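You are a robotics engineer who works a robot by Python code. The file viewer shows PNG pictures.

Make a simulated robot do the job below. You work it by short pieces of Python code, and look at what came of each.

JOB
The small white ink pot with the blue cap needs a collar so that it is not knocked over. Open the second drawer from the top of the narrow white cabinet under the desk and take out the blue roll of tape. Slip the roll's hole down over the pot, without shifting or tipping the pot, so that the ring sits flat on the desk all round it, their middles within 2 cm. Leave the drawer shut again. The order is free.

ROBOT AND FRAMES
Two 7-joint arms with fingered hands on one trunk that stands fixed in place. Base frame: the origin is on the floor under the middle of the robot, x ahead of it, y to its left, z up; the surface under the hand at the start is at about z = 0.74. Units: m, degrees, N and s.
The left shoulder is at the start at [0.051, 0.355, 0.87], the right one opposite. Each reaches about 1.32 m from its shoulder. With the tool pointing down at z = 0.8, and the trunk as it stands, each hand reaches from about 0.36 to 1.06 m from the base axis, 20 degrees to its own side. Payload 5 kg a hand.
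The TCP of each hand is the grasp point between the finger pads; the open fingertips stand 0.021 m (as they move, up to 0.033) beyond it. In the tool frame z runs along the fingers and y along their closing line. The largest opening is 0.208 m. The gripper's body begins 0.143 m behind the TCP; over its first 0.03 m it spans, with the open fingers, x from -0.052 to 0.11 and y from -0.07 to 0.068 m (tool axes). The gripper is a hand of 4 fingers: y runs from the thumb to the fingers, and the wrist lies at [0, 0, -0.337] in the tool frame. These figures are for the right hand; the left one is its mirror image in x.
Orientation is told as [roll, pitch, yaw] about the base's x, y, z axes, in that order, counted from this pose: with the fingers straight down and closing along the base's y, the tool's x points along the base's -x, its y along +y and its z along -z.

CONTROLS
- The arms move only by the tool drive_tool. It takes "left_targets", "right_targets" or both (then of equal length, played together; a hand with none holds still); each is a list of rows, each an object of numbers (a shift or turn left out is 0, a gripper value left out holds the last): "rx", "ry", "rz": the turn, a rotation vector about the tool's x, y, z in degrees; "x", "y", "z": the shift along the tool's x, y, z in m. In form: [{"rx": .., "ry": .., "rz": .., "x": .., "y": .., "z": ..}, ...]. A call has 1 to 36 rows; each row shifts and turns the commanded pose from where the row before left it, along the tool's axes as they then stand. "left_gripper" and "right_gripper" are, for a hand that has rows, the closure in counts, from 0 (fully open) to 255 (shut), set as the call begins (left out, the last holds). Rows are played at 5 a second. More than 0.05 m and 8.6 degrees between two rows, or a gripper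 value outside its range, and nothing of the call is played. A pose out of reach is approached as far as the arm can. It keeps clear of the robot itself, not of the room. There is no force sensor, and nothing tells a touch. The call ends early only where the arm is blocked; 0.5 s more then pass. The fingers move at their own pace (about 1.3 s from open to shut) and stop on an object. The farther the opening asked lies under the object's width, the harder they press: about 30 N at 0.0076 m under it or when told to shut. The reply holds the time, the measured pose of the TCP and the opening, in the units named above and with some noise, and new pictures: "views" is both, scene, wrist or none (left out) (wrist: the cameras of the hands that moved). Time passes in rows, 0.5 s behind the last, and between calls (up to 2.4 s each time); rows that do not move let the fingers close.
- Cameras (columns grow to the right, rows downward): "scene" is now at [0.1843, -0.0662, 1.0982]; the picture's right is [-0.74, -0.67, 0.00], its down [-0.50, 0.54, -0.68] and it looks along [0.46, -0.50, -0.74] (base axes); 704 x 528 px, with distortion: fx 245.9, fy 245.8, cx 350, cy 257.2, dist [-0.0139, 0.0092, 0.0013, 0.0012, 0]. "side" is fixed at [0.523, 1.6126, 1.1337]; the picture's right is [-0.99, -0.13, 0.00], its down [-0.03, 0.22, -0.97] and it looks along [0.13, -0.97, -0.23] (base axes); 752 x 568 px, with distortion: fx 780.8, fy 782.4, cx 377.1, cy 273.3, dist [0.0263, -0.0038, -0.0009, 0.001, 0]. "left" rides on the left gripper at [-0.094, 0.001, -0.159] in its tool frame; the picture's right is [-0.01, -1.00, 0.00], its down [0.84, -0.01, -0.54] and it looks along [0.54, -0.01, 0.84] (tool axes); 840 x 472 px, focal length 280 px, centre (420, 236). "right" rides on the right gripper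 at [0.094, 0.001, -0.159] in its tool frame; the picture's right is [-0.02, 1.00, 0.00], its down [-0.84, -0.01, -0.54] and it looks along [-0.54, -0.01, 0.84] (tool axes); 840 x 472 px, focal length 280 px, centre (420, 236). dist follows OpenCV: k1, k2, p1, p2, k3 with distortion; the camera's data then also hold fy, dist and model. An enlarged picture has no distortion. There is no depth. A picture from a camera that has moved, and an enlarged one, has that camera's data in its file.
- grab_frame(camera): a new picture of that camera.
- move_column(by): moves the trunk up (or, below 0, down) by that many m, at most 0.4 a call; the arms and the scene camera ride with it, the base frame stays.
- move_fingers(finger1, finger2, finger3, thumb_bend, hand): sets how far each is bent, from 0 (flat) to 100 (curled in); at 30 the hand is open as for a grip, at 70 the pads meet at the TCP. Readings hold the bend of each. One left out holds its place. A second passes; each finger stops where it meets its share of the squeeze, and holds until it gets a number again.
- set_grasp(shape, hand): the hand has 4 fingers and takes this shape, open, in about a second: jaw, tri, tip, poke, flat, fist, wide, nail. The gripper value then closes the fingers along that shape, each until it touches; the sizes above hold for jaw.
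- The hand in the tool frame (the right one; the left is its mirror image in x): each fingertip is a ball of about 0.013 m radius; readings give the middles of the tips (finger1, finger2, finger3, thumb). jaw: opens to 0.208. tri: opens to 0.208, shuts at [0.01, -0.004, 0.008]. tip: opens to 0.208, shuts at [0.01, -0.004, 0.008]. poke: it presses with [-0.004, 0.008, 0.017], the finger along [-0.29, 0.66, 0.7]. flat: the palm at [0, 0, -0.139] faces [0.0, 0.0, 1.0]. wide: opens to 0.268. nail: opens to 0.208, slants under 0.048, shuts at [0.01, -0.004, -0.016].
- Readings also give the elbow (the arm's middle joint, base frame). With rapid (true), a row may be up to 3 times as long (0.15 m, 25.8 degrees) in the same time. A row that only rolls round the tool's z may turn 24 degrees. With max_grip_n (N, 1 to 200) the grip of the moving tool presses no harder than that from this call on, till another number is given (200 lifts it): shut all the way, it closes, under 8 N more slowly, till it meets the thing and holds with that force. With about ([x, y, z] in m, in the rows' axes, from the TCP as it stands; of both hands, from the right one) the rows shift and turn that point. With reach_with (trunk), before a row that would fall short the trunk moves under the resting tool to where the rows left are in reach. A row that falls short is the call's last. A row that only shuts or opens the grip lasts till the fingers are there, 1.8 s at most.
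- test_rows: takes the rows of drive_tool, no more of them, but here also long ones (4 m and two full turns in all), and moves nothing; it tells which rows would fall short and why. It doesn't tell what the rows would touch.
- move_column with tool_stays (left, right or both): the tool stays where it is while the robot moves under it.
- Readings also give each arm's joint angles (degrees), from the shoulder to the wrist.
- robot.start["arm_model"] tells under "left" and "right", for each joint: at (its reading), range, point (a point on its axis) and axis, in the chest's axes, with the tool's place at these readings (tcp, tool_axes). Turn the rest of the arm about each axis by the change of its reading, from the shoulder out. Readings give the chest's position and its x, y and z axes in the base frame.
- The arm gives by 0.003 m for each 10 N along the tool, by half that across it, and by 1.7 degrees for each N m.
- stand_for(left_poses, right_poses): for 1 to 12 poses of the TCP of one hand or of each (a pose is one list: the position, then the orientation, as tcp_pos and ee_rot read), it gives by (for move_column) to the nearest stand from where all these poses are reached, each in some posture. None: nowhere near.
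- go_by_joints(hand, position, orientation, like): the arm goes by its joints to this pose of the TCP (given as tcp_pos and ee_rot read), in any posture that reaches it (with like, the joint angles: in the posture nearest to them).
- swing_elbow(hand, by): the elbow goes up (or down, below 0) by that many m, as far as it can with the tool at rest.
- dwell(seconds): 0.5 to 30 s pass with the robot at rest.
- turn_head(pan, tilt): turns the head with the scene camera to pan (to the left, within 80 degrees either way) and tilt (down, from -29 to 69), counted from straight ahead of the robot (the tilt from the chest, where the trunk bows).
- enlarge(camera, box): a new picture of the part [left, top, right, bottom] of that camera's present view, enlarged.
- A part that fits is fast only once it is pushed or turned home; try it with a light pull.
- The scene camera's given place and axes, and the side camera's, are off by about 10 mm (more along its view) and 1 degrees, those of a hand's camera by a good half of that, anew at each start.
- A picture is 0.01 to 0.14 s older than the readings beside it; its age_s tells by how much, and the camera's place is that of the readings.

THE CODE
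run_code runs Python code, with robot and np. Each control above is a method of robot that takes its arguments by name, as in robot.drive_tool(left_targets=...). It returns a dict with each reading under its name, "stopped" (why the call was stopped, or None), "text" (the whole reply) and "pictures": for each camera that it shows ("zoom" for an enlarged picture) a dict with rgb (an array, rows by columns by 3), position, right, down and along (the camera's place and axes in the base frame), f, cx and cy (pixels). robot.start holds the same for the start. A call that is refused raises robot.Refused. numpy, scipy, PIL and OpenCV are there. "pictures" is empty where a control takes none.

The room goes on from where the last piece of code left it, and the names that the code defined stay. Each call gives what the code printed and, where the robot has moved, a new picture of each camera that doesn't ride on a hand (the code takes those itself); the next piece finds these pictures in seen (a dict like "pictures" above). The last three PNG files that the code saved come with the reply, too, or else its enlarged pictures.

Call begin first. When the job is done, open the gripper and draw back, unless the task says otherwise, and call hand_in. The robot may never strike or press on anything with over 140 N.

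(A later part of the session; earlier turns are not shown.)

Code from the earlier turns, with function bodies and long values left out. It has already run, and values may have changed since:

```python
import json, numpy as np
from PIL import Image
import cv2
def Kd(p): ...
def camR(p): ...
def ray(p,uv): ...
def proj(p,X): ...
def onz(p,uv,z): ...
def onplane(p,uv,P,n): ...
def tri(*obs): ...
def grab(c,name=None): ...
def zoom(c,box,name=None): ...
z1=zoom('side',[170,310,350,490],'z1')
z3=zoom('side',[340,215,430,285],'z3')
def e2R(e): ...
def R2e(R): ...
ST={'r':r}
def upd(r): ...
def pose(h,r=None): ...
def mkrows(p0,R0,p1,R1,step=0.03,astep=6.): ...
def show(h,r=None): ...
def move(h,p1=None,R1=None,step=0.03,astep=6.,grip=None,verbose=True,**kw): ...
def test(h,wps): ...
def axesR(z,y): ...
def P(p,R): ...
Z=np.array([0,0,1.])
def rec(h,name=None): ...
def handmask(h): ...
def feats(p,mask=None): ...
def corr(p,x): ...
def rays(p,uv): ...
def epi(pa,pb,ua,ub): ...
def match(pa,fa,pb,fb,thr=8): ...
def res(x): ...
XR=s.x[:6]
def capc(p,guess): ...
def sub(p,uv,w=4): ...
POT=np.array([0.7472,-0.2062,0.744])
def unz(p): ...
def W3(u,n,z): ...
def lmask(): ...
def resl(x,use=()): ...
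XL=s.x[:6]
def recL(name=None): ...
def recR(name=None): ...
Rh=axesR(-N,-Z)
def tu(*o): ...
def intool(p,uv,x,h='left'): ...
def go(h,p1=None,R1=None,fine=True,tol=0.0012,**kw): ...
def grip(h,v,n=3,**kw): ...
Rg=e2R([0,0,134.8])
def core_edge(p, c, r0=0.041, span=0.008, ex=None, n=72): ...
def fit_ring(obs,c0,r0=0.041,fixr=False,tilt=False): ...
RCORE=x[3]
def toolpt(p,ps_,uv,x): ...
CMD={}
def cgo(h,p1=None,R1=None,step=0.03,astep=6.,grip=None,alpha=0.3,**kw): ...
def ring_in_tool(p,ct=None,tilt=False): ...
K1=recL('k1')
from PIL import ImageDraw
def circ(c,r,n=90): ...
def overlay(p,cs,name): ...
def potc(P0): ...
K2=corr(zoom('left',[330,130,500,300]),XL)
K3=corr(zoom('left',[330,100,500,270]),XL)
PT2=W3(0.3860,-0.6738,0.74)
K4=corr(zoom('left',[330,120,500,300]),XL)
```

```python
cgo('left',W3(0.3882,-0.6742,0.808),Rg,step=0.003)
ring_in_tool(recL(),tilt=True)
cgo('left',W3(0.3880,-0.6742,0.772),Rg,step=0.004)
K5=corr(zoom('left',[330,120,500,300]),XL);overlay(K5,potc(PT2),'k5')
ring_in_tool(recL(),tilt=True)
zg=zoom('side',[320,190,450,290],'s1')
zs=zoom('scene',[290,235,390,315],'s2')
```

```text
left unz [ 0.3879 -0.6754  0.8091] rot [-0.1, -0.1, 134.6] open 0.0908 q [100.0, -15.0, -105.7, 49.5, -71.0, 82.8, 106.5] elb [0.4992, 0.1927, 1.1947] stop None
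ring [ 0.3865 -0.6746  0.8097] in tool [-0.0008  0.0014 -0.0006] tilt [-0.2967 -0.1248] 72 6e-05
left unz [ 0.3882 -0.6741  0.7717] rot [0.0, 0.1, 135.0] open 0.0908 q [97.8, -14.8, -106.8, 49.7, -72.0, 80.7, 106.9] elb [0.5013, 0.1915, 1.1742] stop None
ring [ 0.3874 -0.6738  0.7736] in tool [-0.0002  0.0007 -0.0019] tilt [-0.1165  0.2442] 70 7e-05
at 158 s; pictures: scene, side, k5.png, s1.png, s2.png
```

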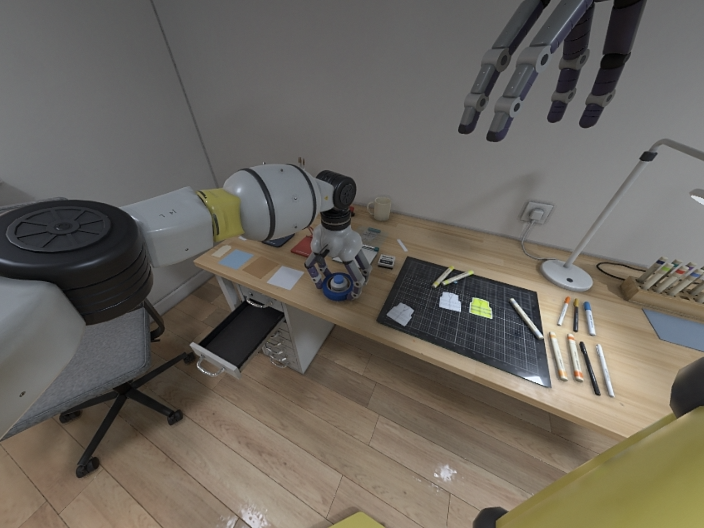

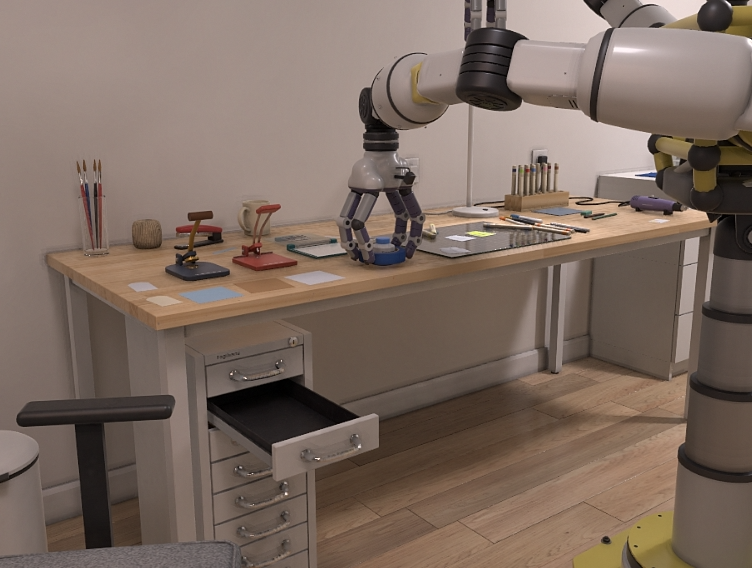

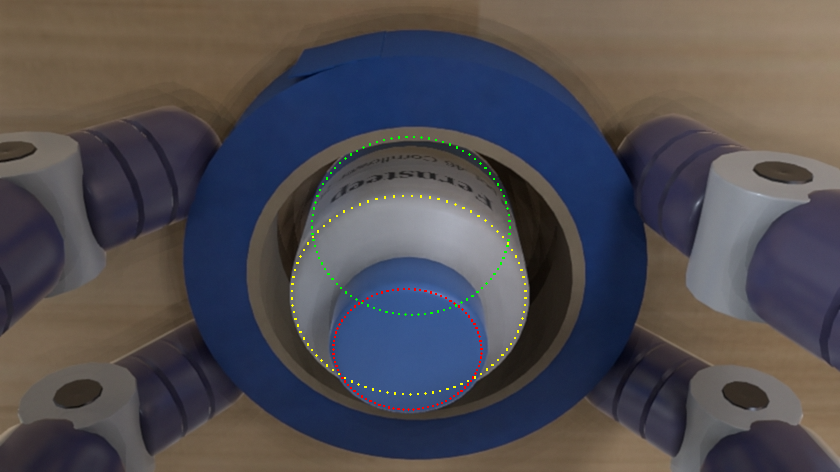

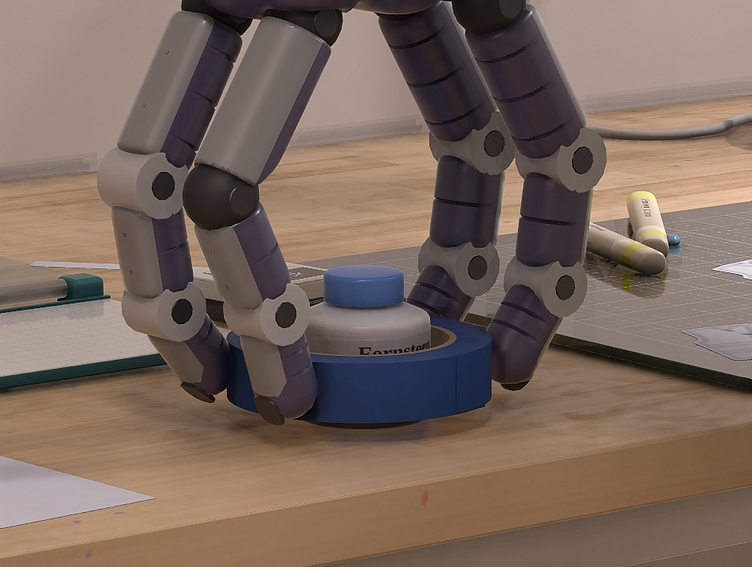

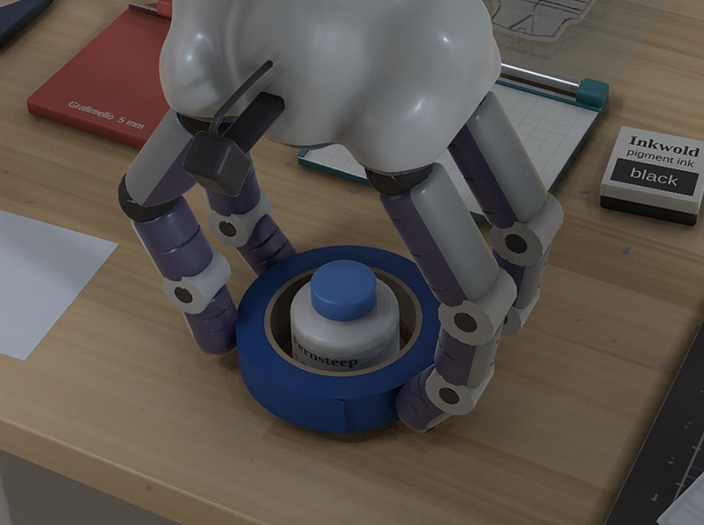

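```python
cgo('left',W3(0.3873,-0.6740,0.7650),Rg,step=0.002)
ring_in_tool(recL(),tilt=True)
zg0=zoom('side',[340,225,430,285],'s0')
cgo('left',W3(0.3873,-0.6740,0.7622),Rg,step=0.0015)
ring_in_tool(recL('k6'),tilt=True);print(ST['r']['left_fingertips'])
zg=zoom('side',[340,225,430,285],'s1')
```

```text
left unz [ 0.3869 -0.6755  0.7656] rot [0.0, 0.0, 135.0] open 0.0908 q [97.3, -15.0, -107.1, 49.6, -72.3, 80.3, 106.9] elb [0.502, 0.1884, 1.1692] stop None
ring [ 0.3876 -0.6752  0.7668] in tool [-0.0003 -0.0008 -0.0012] tilt [-0.0933  0.0531] 60 6e-05
left unz [ 0.3888 -0.6734  0.7632] rot [0.1, 0.0, 135.0] open 0.0908 q [97.2, -14.9, -107.1, 49.6, -72.3, 80.3, 106.9] elb [0.5038, 0.1883, 1.1682] stop None
ring [ 0.3881 -0.6736  0.7655] in tool [ 0.0001  0.0007 -0.0023] tilt [-0.1387  0.1652] 59 7e-05
[[-0.0287, 0.0592, 0.0084], [0.0286, 0.0594, 0.0084], [0.0292, -0.0564, 0.0077], [-0.029, -0.0587, 0.0079]]
at 161 s; pictures: scene, side, s0.png, k6.png, s1.png
```

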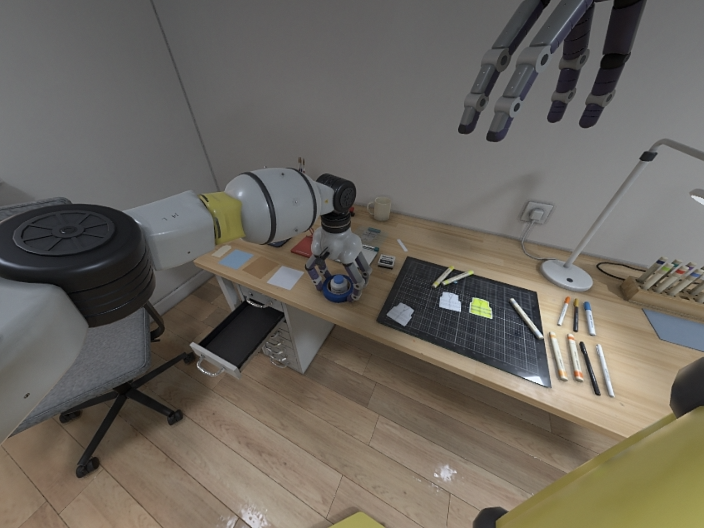

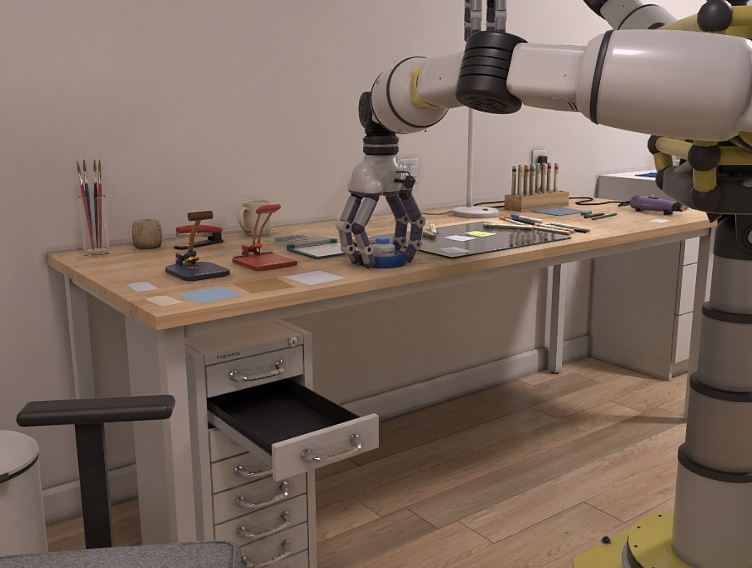

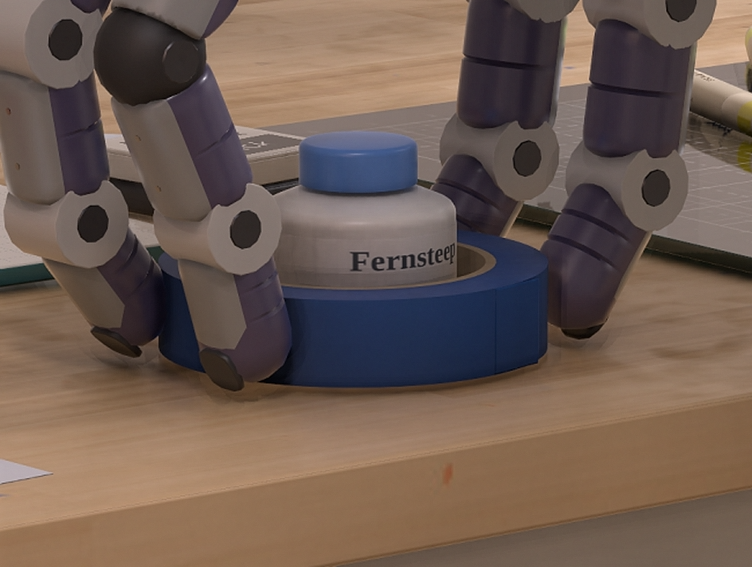

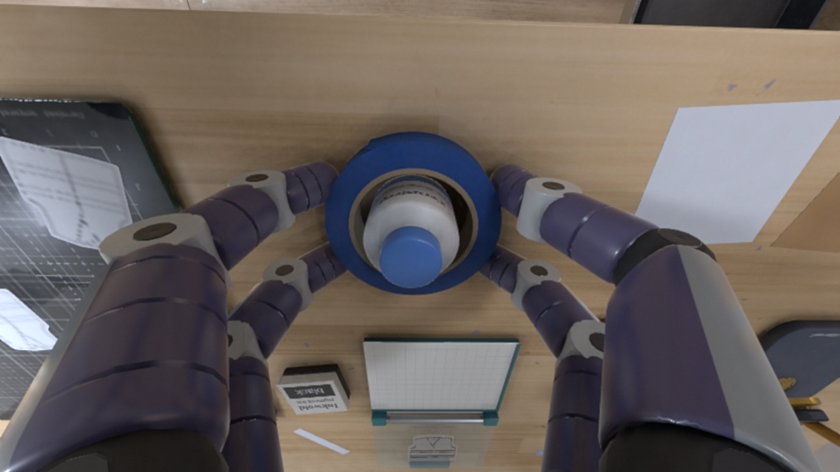

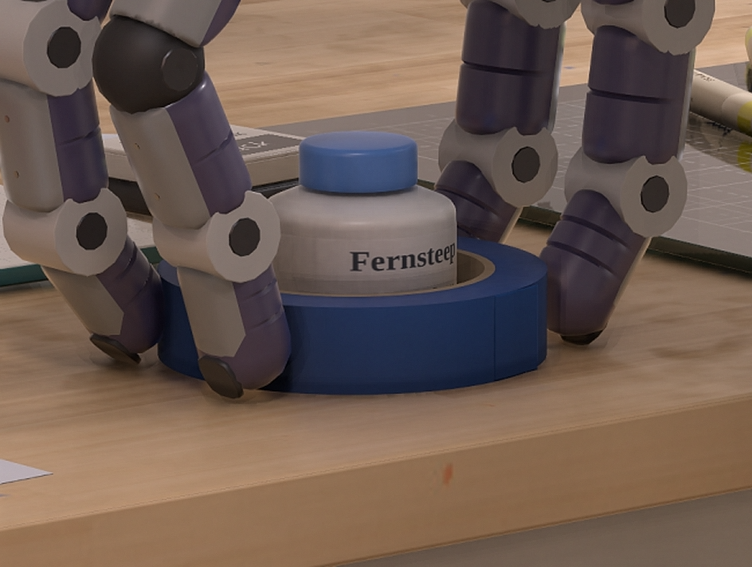

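```python
grip('left',105,n=4)
ring_in_tool(recL('k6'),tilt=True)
cgo('left',W3(0.3873,-0.6740,0.80),Rg,step=0.006)
cgo('left',W3(0.3873,-0.655,0.89),Rg,step=0.015)
K7=corr(zoom('left',[340,110,490,260]),XL);overlay(K7,potc(PT2),'k7')
c=PT2+0.024*Z
x,e=fit_ring([(K7,core_edge(K7,c))],c,r0=RCORE,fixr=True,tilt=True);print(unz(x[:3]),np.degrees(x[4:]),e)
zg=zoom('side',[340,215,430,285],'s1')
```

```text
open 0.122 [[-0.0288, 0.0733, 0.0075], [0.0291, 0.0746, 0.008], [0.0288, -0.0728, 0.0075], [-0.029, -0.0738, 0.0079]] [46.0, 47.0, 47.0, 47.0] [ 0.3889 -0.6734  0.7631] [0.0, 0.1, 135.0]
ring [ 0.3884 -0.6733  0.7654] in tool [-0.0001  0.0005 -0.0023] tilt [0.0806 0.277 ] 58 5e-05
left unz [ 0.3879 -0.6744  0.7988] rot [0.0, 0.1, 135.0] open 0.1221 q [99.4, -14.7, -105.8, 49.9, -71.3, 82.2, 107.0] elb [0.5015, 0.1928, 1.1895] stop None
left unz [ 0.3868 -0.6537  0.8912] rot [0.1, -0.2, 135.1] open 0.1221 q [106.0, -12.0, -103.5, 54.3, -67.6, 85.8, 108.5] elb [0.494, 0.2132, 1.2439] stop None
[ 0.3881 -0.6742  0.762 ] [-0.0043 -0.0393] 5.5725332602420824e-05
at 168 s; pictures: scene, side, k6.png, k7.png, s1.png
```

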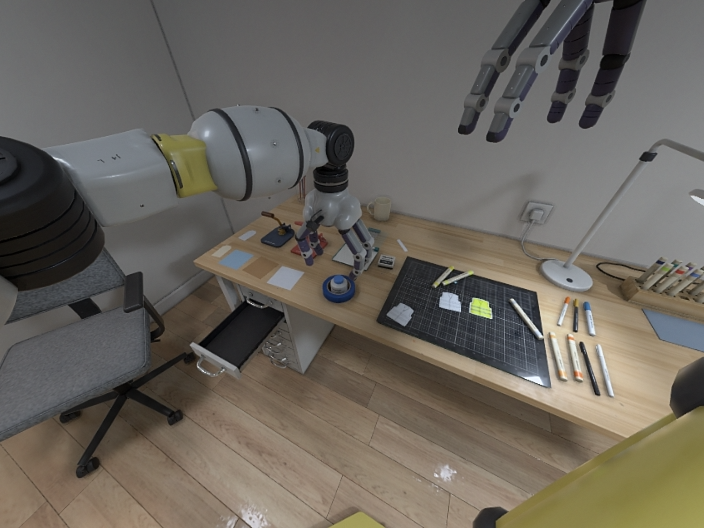

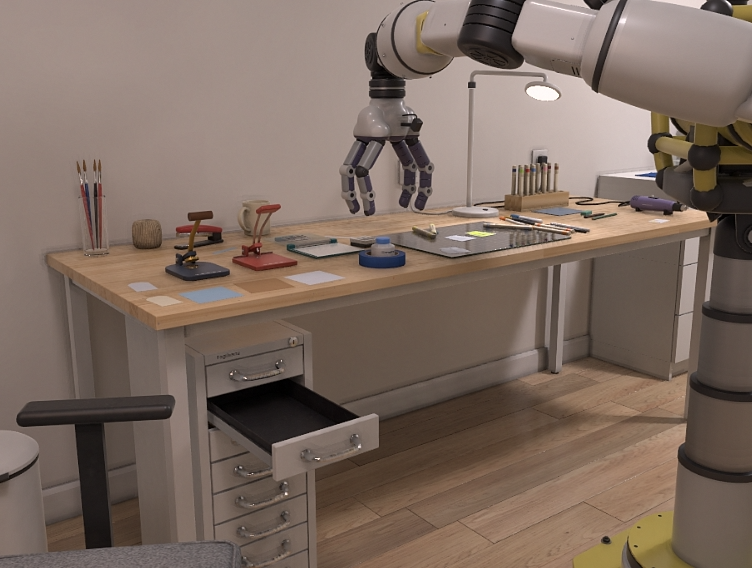

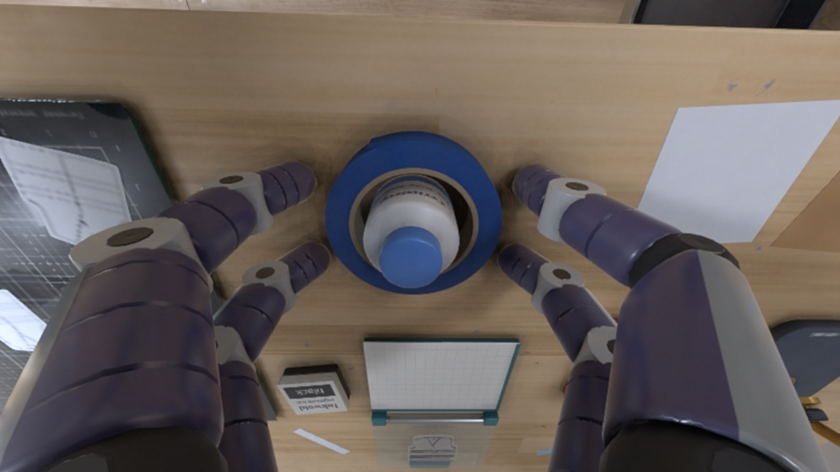

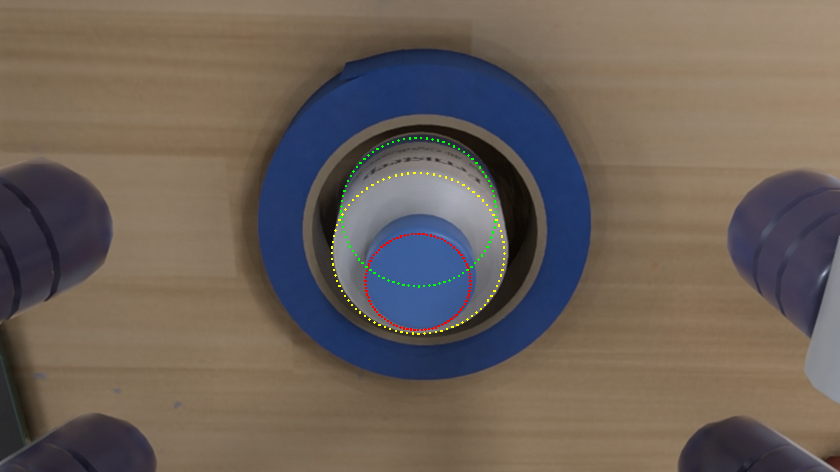

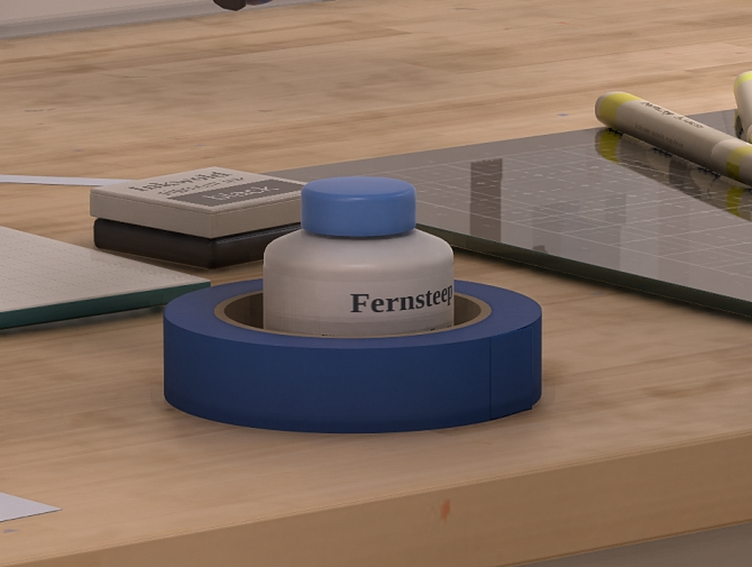

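```python
cgo('left',W3(0.45,-0.56,0.97),Rg)
cgo('left',W3(0.72,-0.40,1.11),e2R([0,0,60]))
cgo('right',[0.69,-0.30,1.30],e2R([0,0,5]))
print(test('left',[(W3(0.72,-0.40,1.10),e2R([0,0,60]))]))
```

```text
left unz [ 0.4498 -0.5611  0.9689] rot [0.1, 0.0, 134.9] open 0.1221 q [112.4, 2.0, -101.1, 71.2, -65.7, 87.9, 111.5] elb [0.4972, 0.3361, 1.3117] stop None
left unz [ 0.7234 -0.401   1.1084] rot [-0.3, -0.1, 59.8] open 0.1221 q [114.6, 24.5, -92.8, 69.6, -71.6, 104.2, 16.7] elb [0.4583, 0.5343, 1.3197] stop None
right unz [ 0.2786 -0.6986  1.2999] rot [0.0, 0.2, 5.1] open 0.2081 q [140.2, 27.3, -113.0, 69.8, -49.8, 107.8, 124.5] elb [0.3337, -0.56, 1.4737] stop None
every row is in reach
left fingertips at the last pose, as now bent (base frame): [[0.744, 0.283, 1.095], [0.715, 0.233, 1.095], [0.843, 0.158, 1.093], [0.872, 0.209, 1.094]]
at 176 s; pictures: scene, side
```

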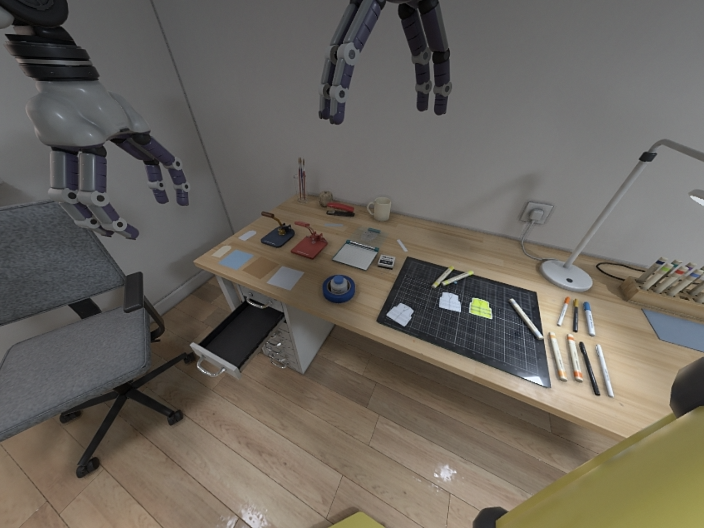

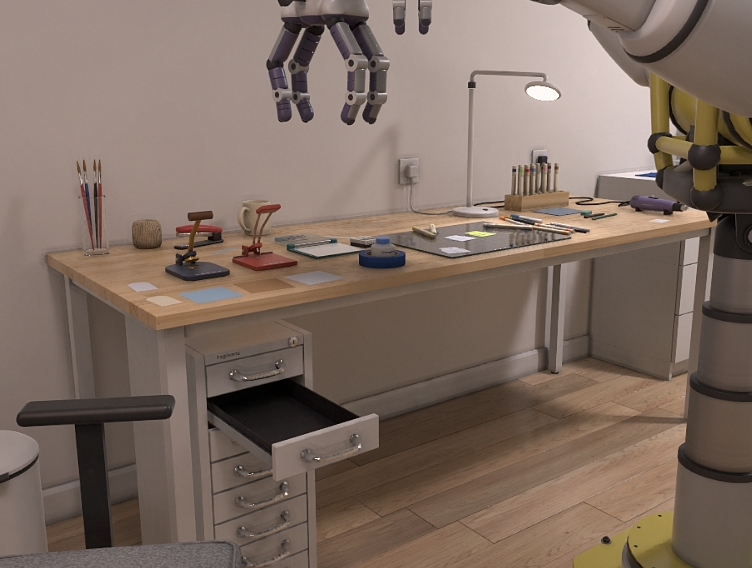

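```python
el=np.array(ST['r']['right_elbow']);print(el)
if el[1]>-0.62 and ST['r']['left_tcp_pos'][2]>1.08:
    r=upd(robot.move_column(by=-0.25));print(r['text']);CMD.clear()
    upd(robot.turn_head(pan=5,tilt=45))
    print(test('left',[(W3(0.74,-0.33,0.74),e2R([-40,0,44.8])),(W3(0.745,-0.26,0.66),Rh),(W3(0.755,-0.265,0.494),Rh),(W3(0.755,-0.60,0.494),Rh)]))
```

```text
[ 0.3337 -0.56    1.4737]
time: 180.0
left_tcp_pos: [0.7962, 0.2236, 0.8563]
left_ee_rot: [-0.1, 0.1, 59.9]
left_opening: 0.1221
left_shape: jaw
left_bend: [47.0, 47.0, 47.0, 47.0]
left_fingertips: [[-0.0288, 0.0733, 0.0075], [0.0291, 0.0746, 0.008], [0.0281, -0.0747, 0.0093], [-0.029, -0.0738, 0.0079]]
left_joint angles: [113.9, 26.1, -78.5, 75.2, -79.5, 111.8, 22.6]
left_elbow: [0.5032, 0.5486, 1.0143]
right_tcp_pos: [0.6938, -0.2992, 1.0495]
right_ee_rot: [-0.1, 0.1, 5.1]
right_opening: 0.2081
right_shape: jaw
right_bend: [30.0, 30.0, 30.0, 30.0]
right_fingertips: [[0.0299, 0.117, 0.0074], [-0.0293, 0.1169, 0.0077], [-0.0295, -0.117, 0.0095], [0.0303, -0.1167, 0.0077]]
right_joint angles: [139.3, 31.5, -95.6, 74.3, -58.3, 115.0, 133.0]
right_elbow: [0.3899, -0.5869, 1.1739]
trunk travel left (down, up): [-0.25, 0.371]
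chest position: [0.033, -0.0007, 0.8718]
chest axes: [[0.9923, 0.0, -0.1242], [0.0, 1.0, 0.0001], [0.1242, -0.0001, 0.9923]]
head pan, tilt: [-20.0, 40.0]
every row is in reach
left fingertips at the last pose, as now bent (base frame): [[0.986, 0.121, 0.42], [0.945, 0.081, 0.42], [0.945, 0.08, 0.568], [0.986, 0.121, 0.568]]
at 181 s; pictures: scene, side
```

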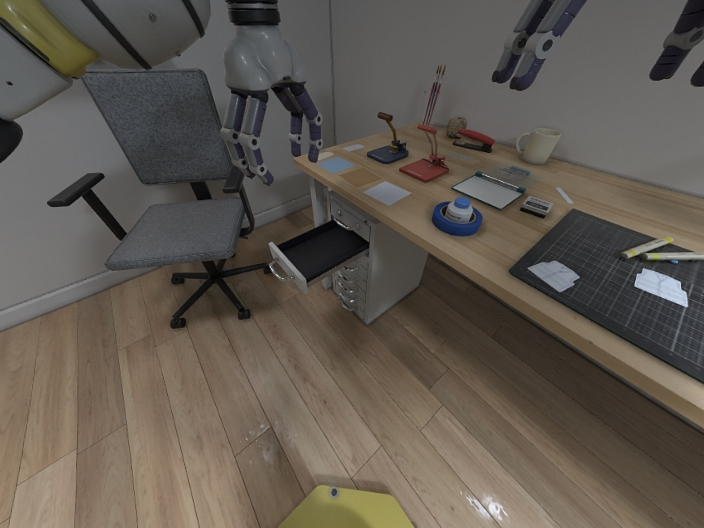

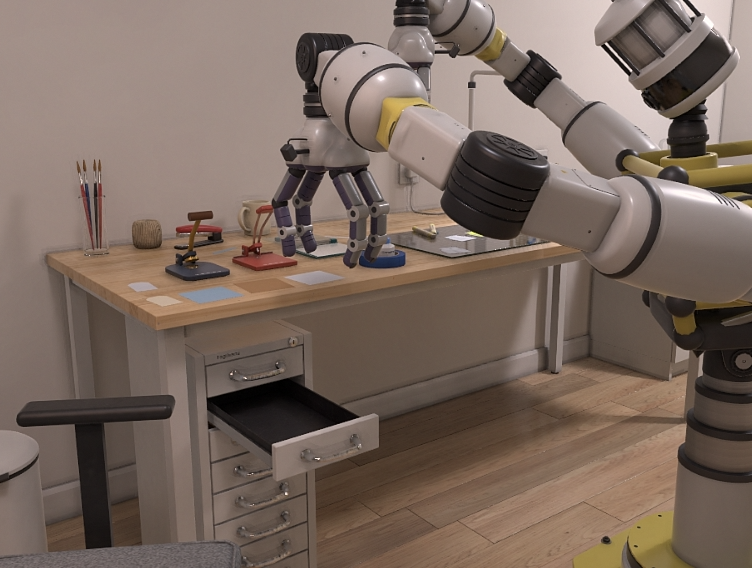

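```python
cgo('left',W3(0.74,-0.34,0.75),e2R([-40,0,44.8]),grip=255,max_grip_n=20)
cgo('left',W3(0.745,-0.265,0.66),Rh)
cgo('left',W3(0.755,-0.268,0.494),Rh,step=0.02)
print(ST['r']['left_fingertips'])
M1=recL('m1')
print(proj(M1,[W3(0.81,-0.365,0.494),W3(0.70,-0.365,0.494),W3(0.755,-0.324,0.494)]))
```

```text
left unz [ 0.742  -0.3411  0.751 ] rot [-40.0, -0.2, 44.9] open 0.047 q [95.3, 61.2, -70.9, 115.9, -90.3, 66.8, 10.9] elb [0.3266, 0.7844, 0.8756] stop None
left unz [ 0.7459 -0.2625  0.6595] rot [-89.9, 0.1, 44.6] open 0.0002 q [3.1, 67.4, -10.4, 124.4, -34.2, 10.1, -82.3] elb [0.0738, 0.8218, 0.6646] stop None
left unz [ 0.7567 -0.2696  0.4937] rot [-89.9, 0.0, 44.7] open 0.0002 q [0.2, 50.0, -12.0, 110.4, -39.5, 22.3, -94.8] elb [0.0457, 0.7428, 0.5354] stop None
[[-0.0289, 0.0114, 0.0081], [0.0287, 0.0089, 0.0088], [0.0294, -0.0102, 0.0074], [-0.0297, -0.0084, 0.0075]]
[[414.7877 114.3274]
 [414.1404 227.931 ]
 [414.2907 195.6016]]
at 191 s; pictures: scene, side, m1.png
```

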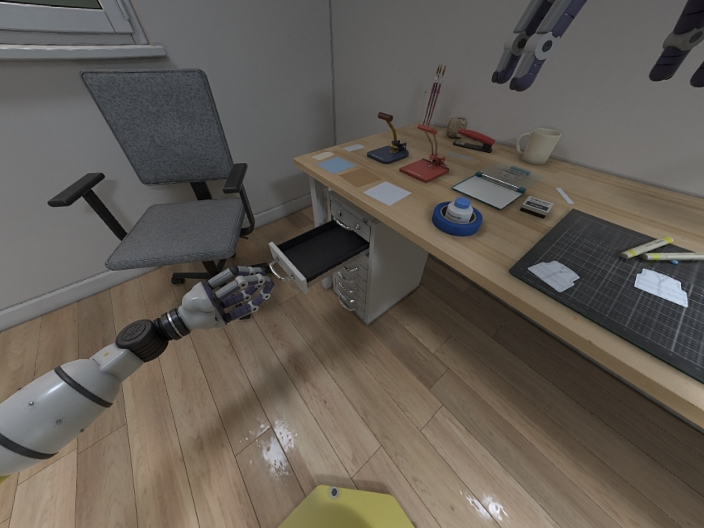

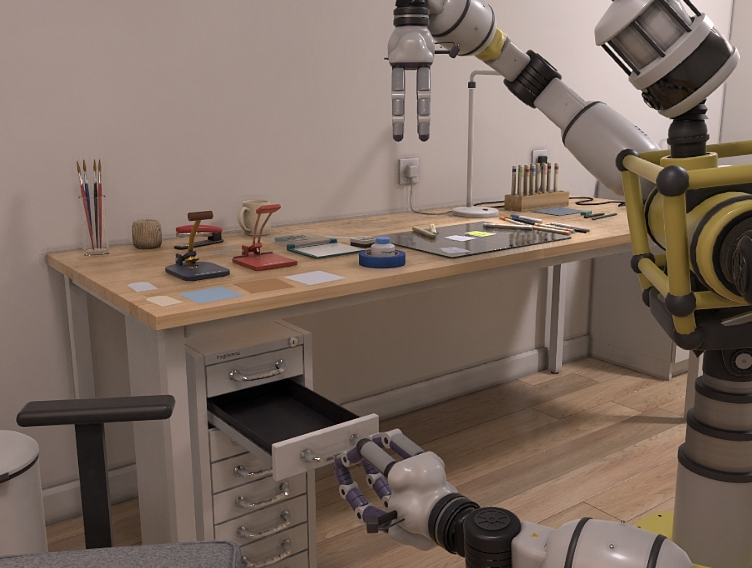

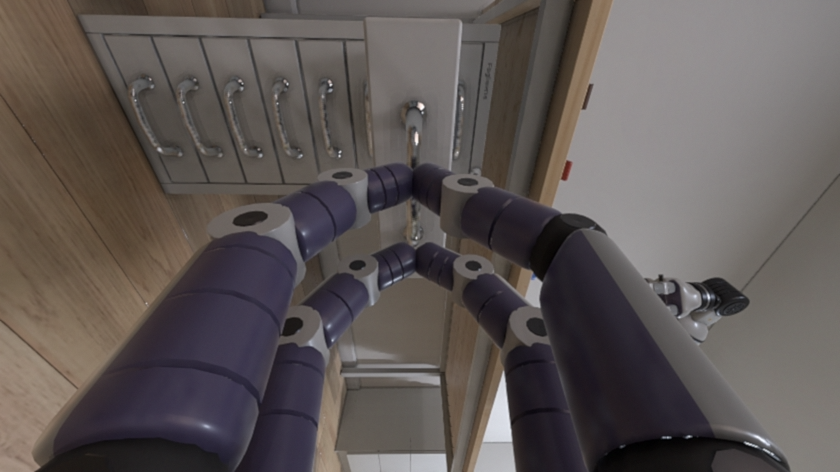

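```python
print(test('left',[(W3(0.755,n,0.494),Rh) for n in (-0.35,-0.45,-0.55,-0.58)]))
cgo('left',W3(0.755,-0.33,0.494),Rh,step=0.005)
print(ST['r']['left_fingertips'])
M2=recL('m2')
st=cgo('left',W3(0.755,-0.55,0.494),Rh,step=0.008)
print(ST['r']['left_fingertips'])
M3=recL('m3')
zz=zoom('side',[200,340,340,470],'s1')
```

```text
every row is in reach
left fingertips at the last pose, as now bent (base frame): [[0.97, 0.135, 0.484], [0.928, 0.094, 0.486], [0.928, 0.094, 0.505], [0.97, 0.135, 0.503]]
left unz [ 0.7549 -0.3299  0.4942] rot [-89.9, 0.1, 44.8] open 0.0002 q [9.5, 48.9, -21.0, 108.3, -42.4, 17.8, -91.7] elb [0.0984, 0.7292, 0.5282] stop None
[[-0.0289, 0.0114, 0.0081], [0.0285, 0.0112, 0.0076], [0.0294, -0.0115, 0.0076], [-0.0302, -0.006, 0.0078]]
left unz [ 0.7542 -0.5514  0.4951] rot [-89.8, 0.0, 44.8] open 0.0002 q [37.4, 36.1, -45.0, 91.5, -50.7, 9.4, -83.3] elb [0.2858, 0.6364, 0.514] stop None
[[-0.0289, 0.0114, 0.0081], [0.0285, 0.0112, 0.0076], [0.0294, -0.0115, 0.0076], [-0.0293, -0.0074, 0.0079]]
at 201 s; pictures: scene, side, m2.png, m3.png, s1.png
```

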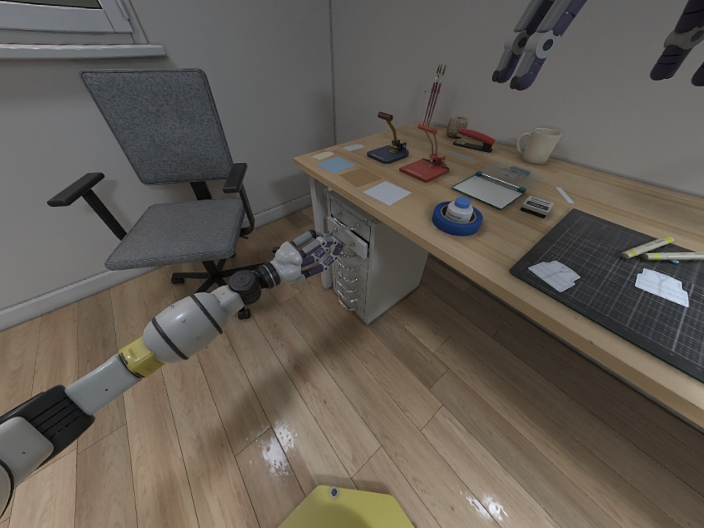

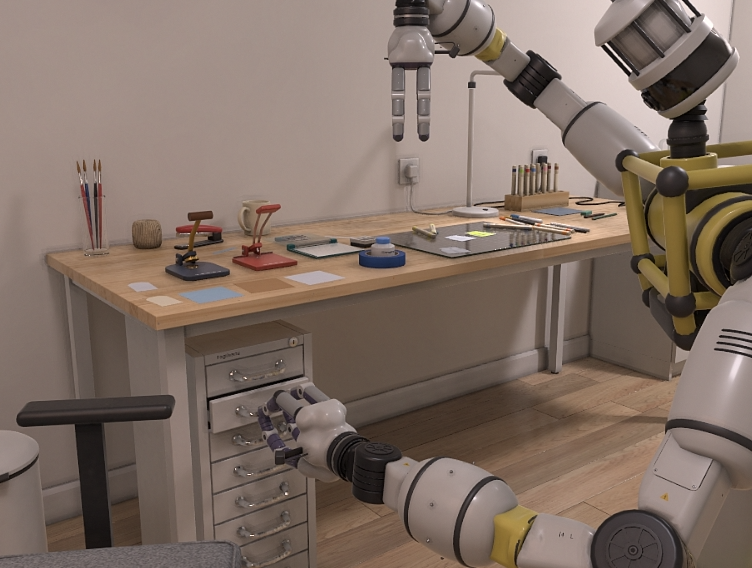

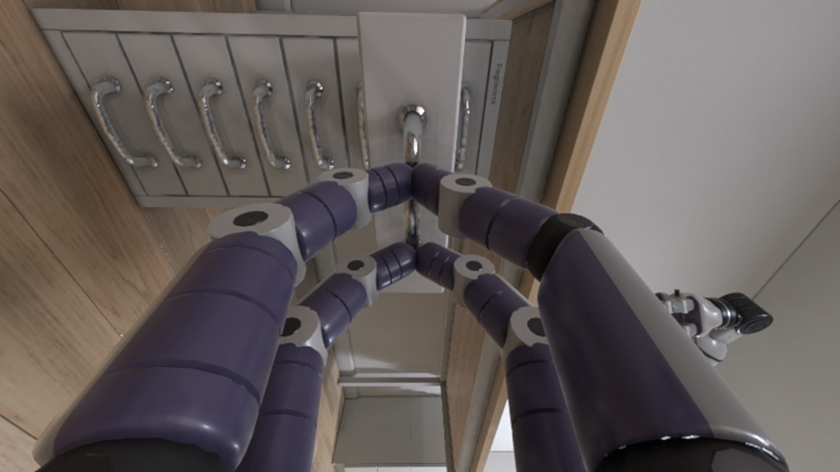

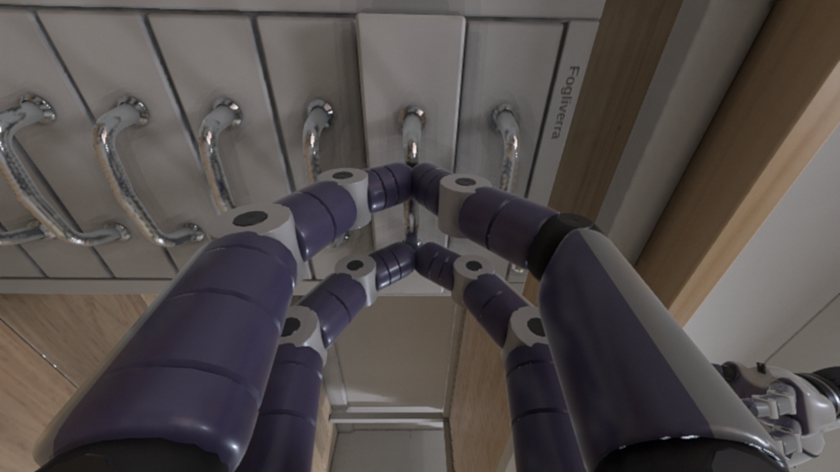

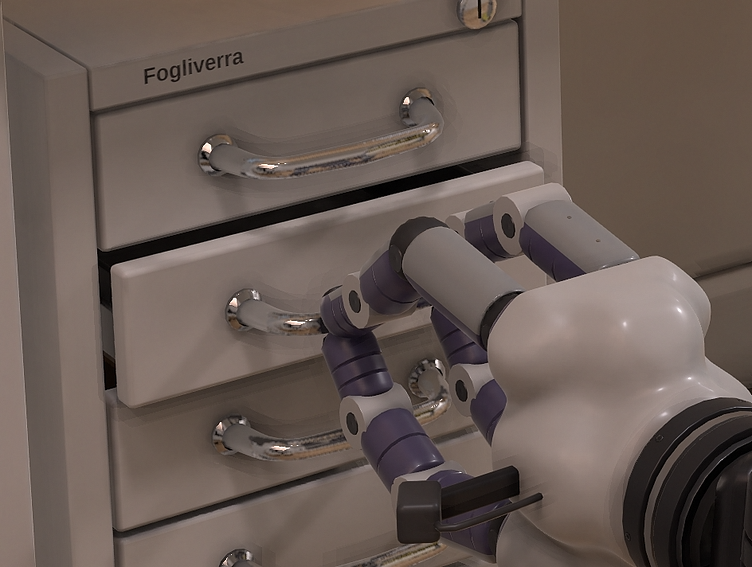

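```python
def mount_shift():
    z=zoom('side',[170,310,350,490])
    g=cv2.cvtColor(z['rgb'],cv2.COLOR_RGB2GRAY);g0=cv2.cvtColor(z1['rgb'],cv2.COLOR_RGB2GRAY)
    out=[]
    for (x,y) in [(297,307),(291,206)]:
        t=g0[y-16:y+16,x-16:x+16];s_=g[y-25:y+35,x-25:x+45]
        t=cv2.resize(t,None,fx=4,fy=4,interpolation=cv2.INTER_CUBIC);s_=cv2.resize(s_,None,fx=4,fy=4,interpolation=cv2.INTER_CUBIC)
        m=cv2.matchTemplate(s_,t,cv2.TM_CCOEFF_NORMED);_,mx,_,l=cv2.minMaxLoc(m);out.append((l[0]/4-9,l[1]/4-9,round(mx,2)))
    return out
print(mount_shift())
for n in (-0.565,-0.571,-0.574,-0.577):
    cgo('left',W3(0.755,n,0.494),Rh,step=0.003,alpha=0.0)
    ms=mount_shift();print(ms,ST['r']['left_fingertips'])
    if ms[0][0]-ms[1][0]<0.4: break
zz=zoom('side',[170,310,350,490],'s1')
M4=recL('m4')
```

```text
[(14.75, 10.0, 0.89), (0.0, 0.0, 0.94)]
left unz [ 0.7548 -0.5661  0.4937] rot [-89.9, 0.0, 44.6] open 0.0002 q [38.4, 34.7, -45.3, 89.8, -51.0, 9.8, -83.5] elb [0.2966, 0.6218, 0.5102] stop None
[(0.25, 0.25, 0.93), (0.0, 0.0, 0.99)] [[-0.0295, 0.0103, 0.0087], [0.0293, 0.0103, 0.0073], [0.0288, -0.01, 0.0086], [-0.0293, -0.0074, 0.0079]]
at 203 s; pictures: scene, side, s1.png, m4.png
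```

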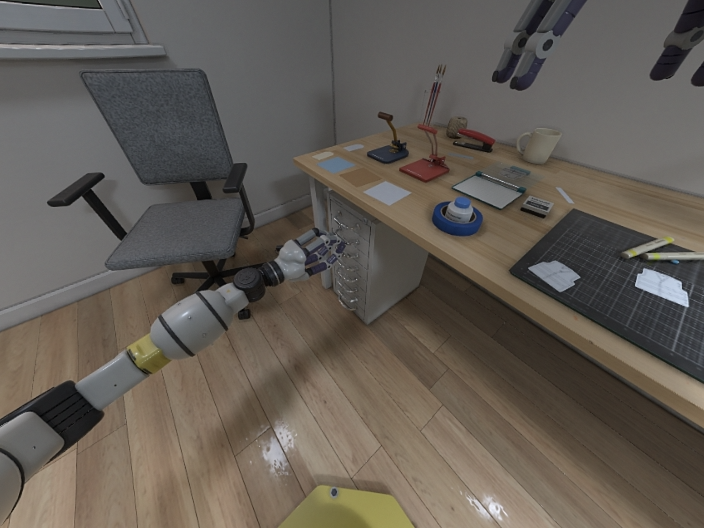

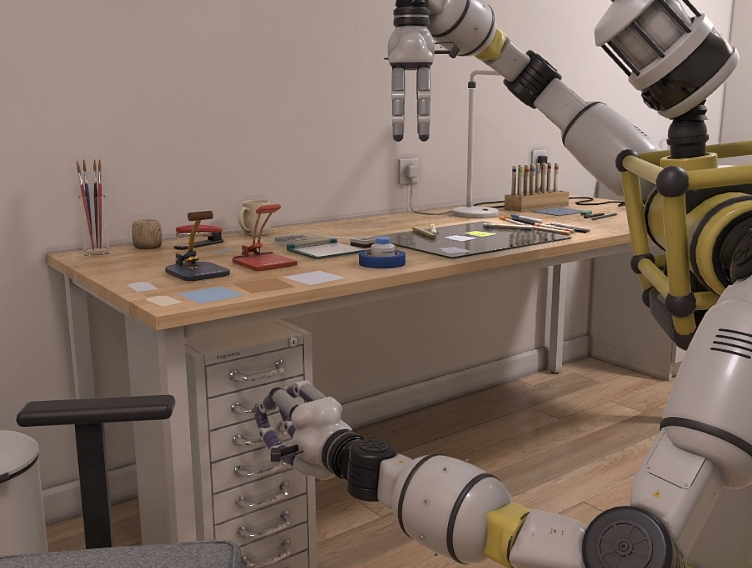

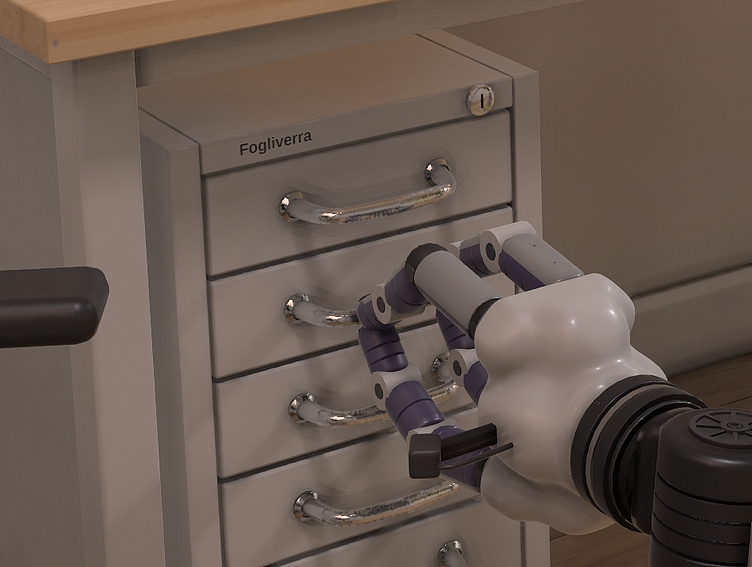

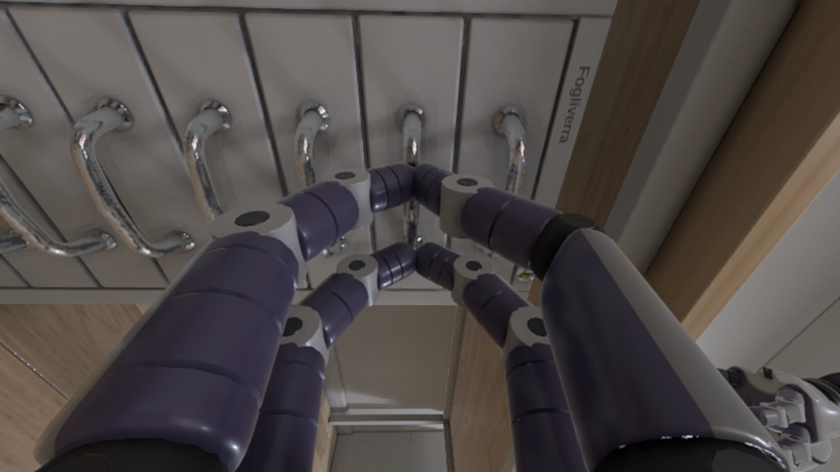

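```python
cgo('left',W3(0.755,-0.50,0.494),Rh,step=0.01)
cgo('left',W3(0.74,-0.36,0.62),Rh)
cgo('left',W3(0.72,-0.30,0.85),e2R([-45,0,44.8]),grip=0)
upd(robot.dwell(seconds=2))
print(mount_shift(),ST['r']['left_opening'],ST['r']['right_opening'])
za=zoom('side',[170,310,350,490],'s1')
zb=zoom('side',[340,215,430,285])
D1=grab('side')
Image.fromarray(np.vstack([np.hstack([z3['rgb'],zb['rgb']])])).save('s2.png')
Image.fromarray(np.clip(np.abs(D1['rgb'].astype(int)-robot.start['pictures']['side']['rgb'].astype(int))*4,0,255).astype(np.uint8)).save('s3.png')
```

```text
left unz [ 0.7557 -0.502   0.493 ] rot [-89.9, -0.1, 44.6] open 0.0002 q [32.4, 39.7, -41.1, 95.9, -49.3, 10.7, -84.8] elb [0.2522, 0.6614, 0.5124] stop None
left unz [ 0.742  -0.3586  0.6202] rot [-90.2, 0.0, 44.6] open 0.0002 q [25.6, 60.9, -35.0, 117.5, -44.3, 4.9, -76.1] elb [0.1652, 0.7916, 0.6267] stop None
left unz [ 0.7154 -0.2969  0.8517] rot [-45.1, 0.0, 44.9] open 0.2073 q [144.1, 65.3, -117.7, 120.0, 108.2, -50.0, -172.2] elb [0.2285, 0.8041, 1.0366] stop None
[(0.25, 0.25, 0.94), (0.0, 0.0, 1.0)] 0.2073 0.2081
at 216 s; pictures: scene, side, s1.png, s2.png, s3.png
```

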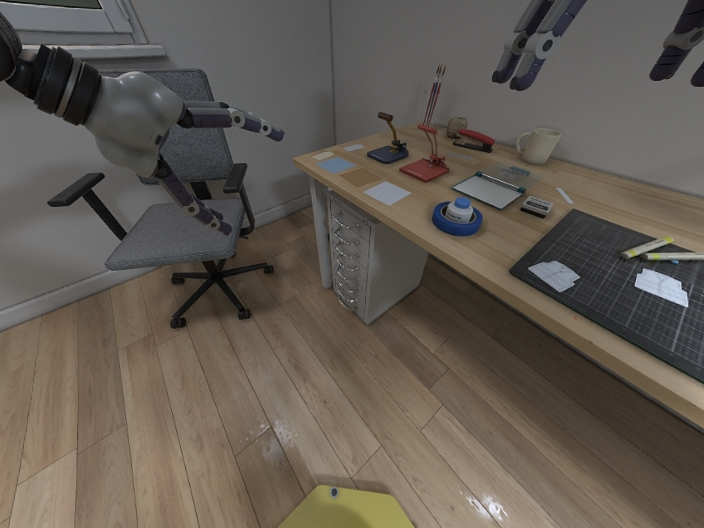

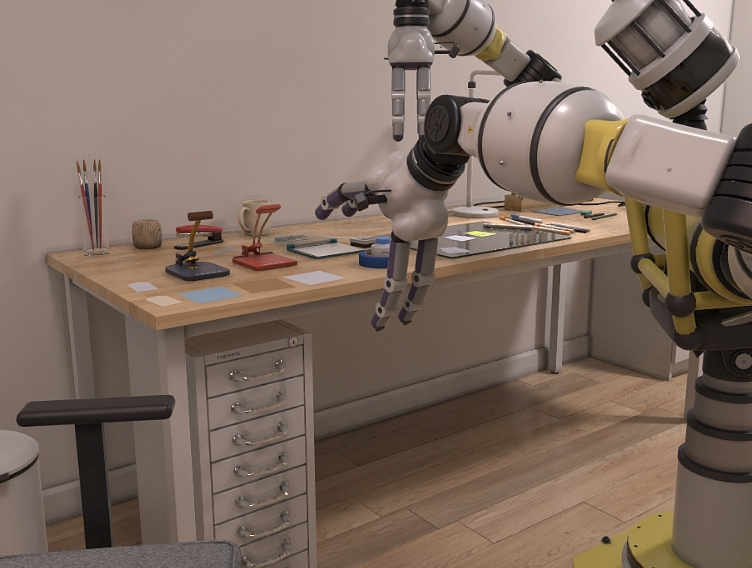

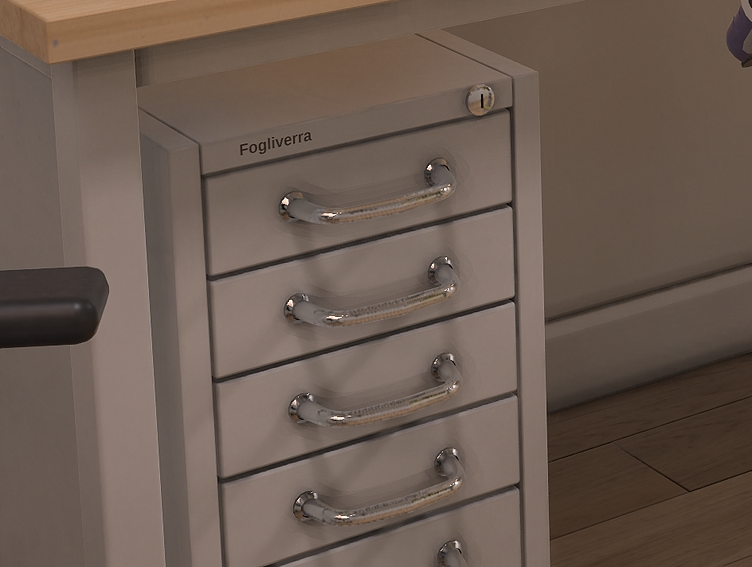

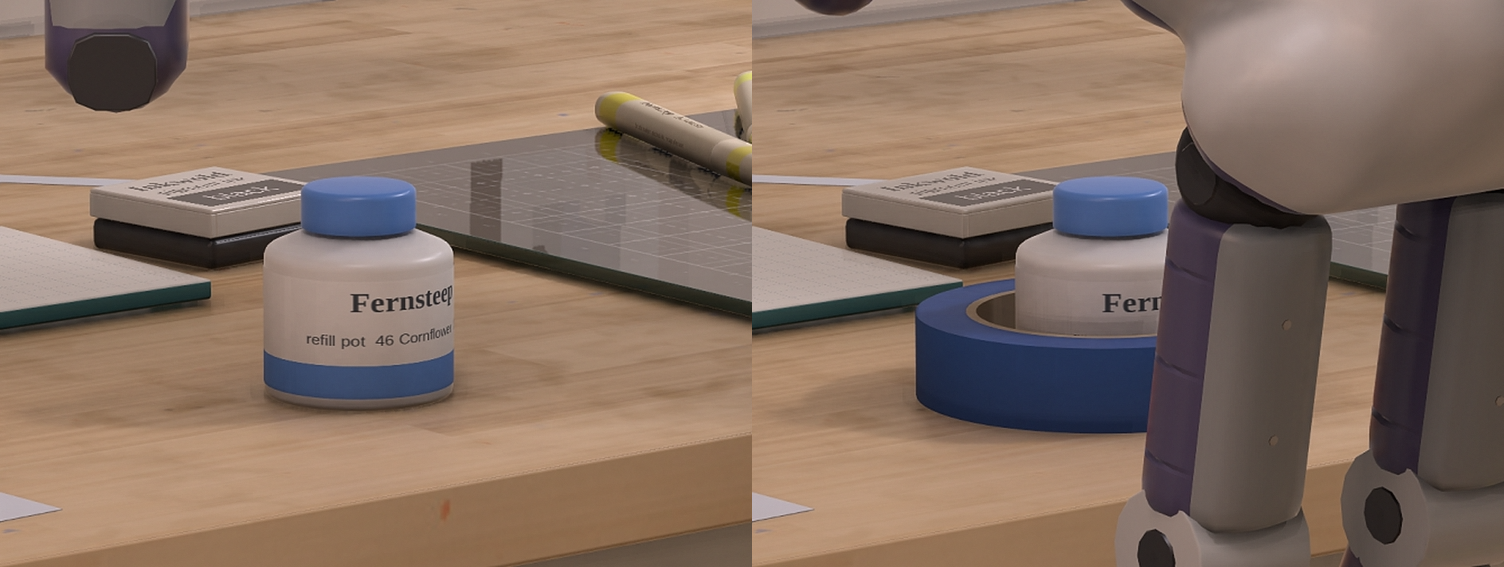

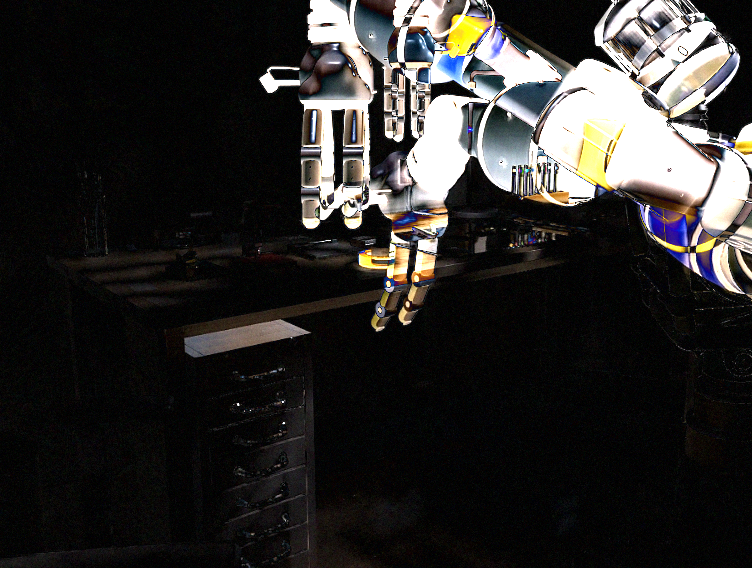

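```python
F=recR()
u=proj(F,POT+0.024*Z);print(u)
Fz=corr(zoom('right',[int(u[0]-70),int(u[1]-60),int(u[0]+70),int(u[1]+60)]),XR)
c=POT+0.024*Z
x,e=fit_ring([(Fz,core_edge(Fz,c))],c,r0=RCORE,fixr=True,tilt=True);print(x[:3],np.degrees(x[4:]),e,'offset from pot',np.linalg.norm(x[:2]-POT[:2]))
overlay(Fz,potc(POT),'f')
```

```text
[468.9204 173.1581]
[ 0.7518 -0.2027  0.7594] [-0.0561 -0.1648] 4.4282365669206375e-05 offset from pot 0.005827591273888967
at 216 s; pictures: f.png
```

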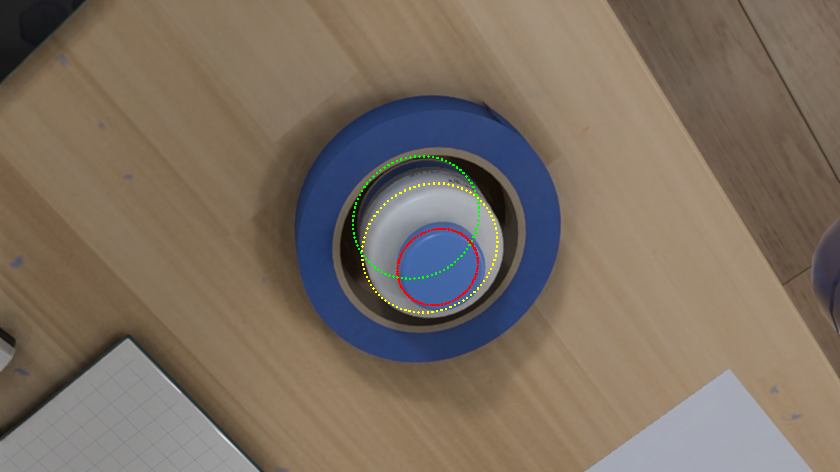

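Request:
hand_in()

```text
Handed in.
```

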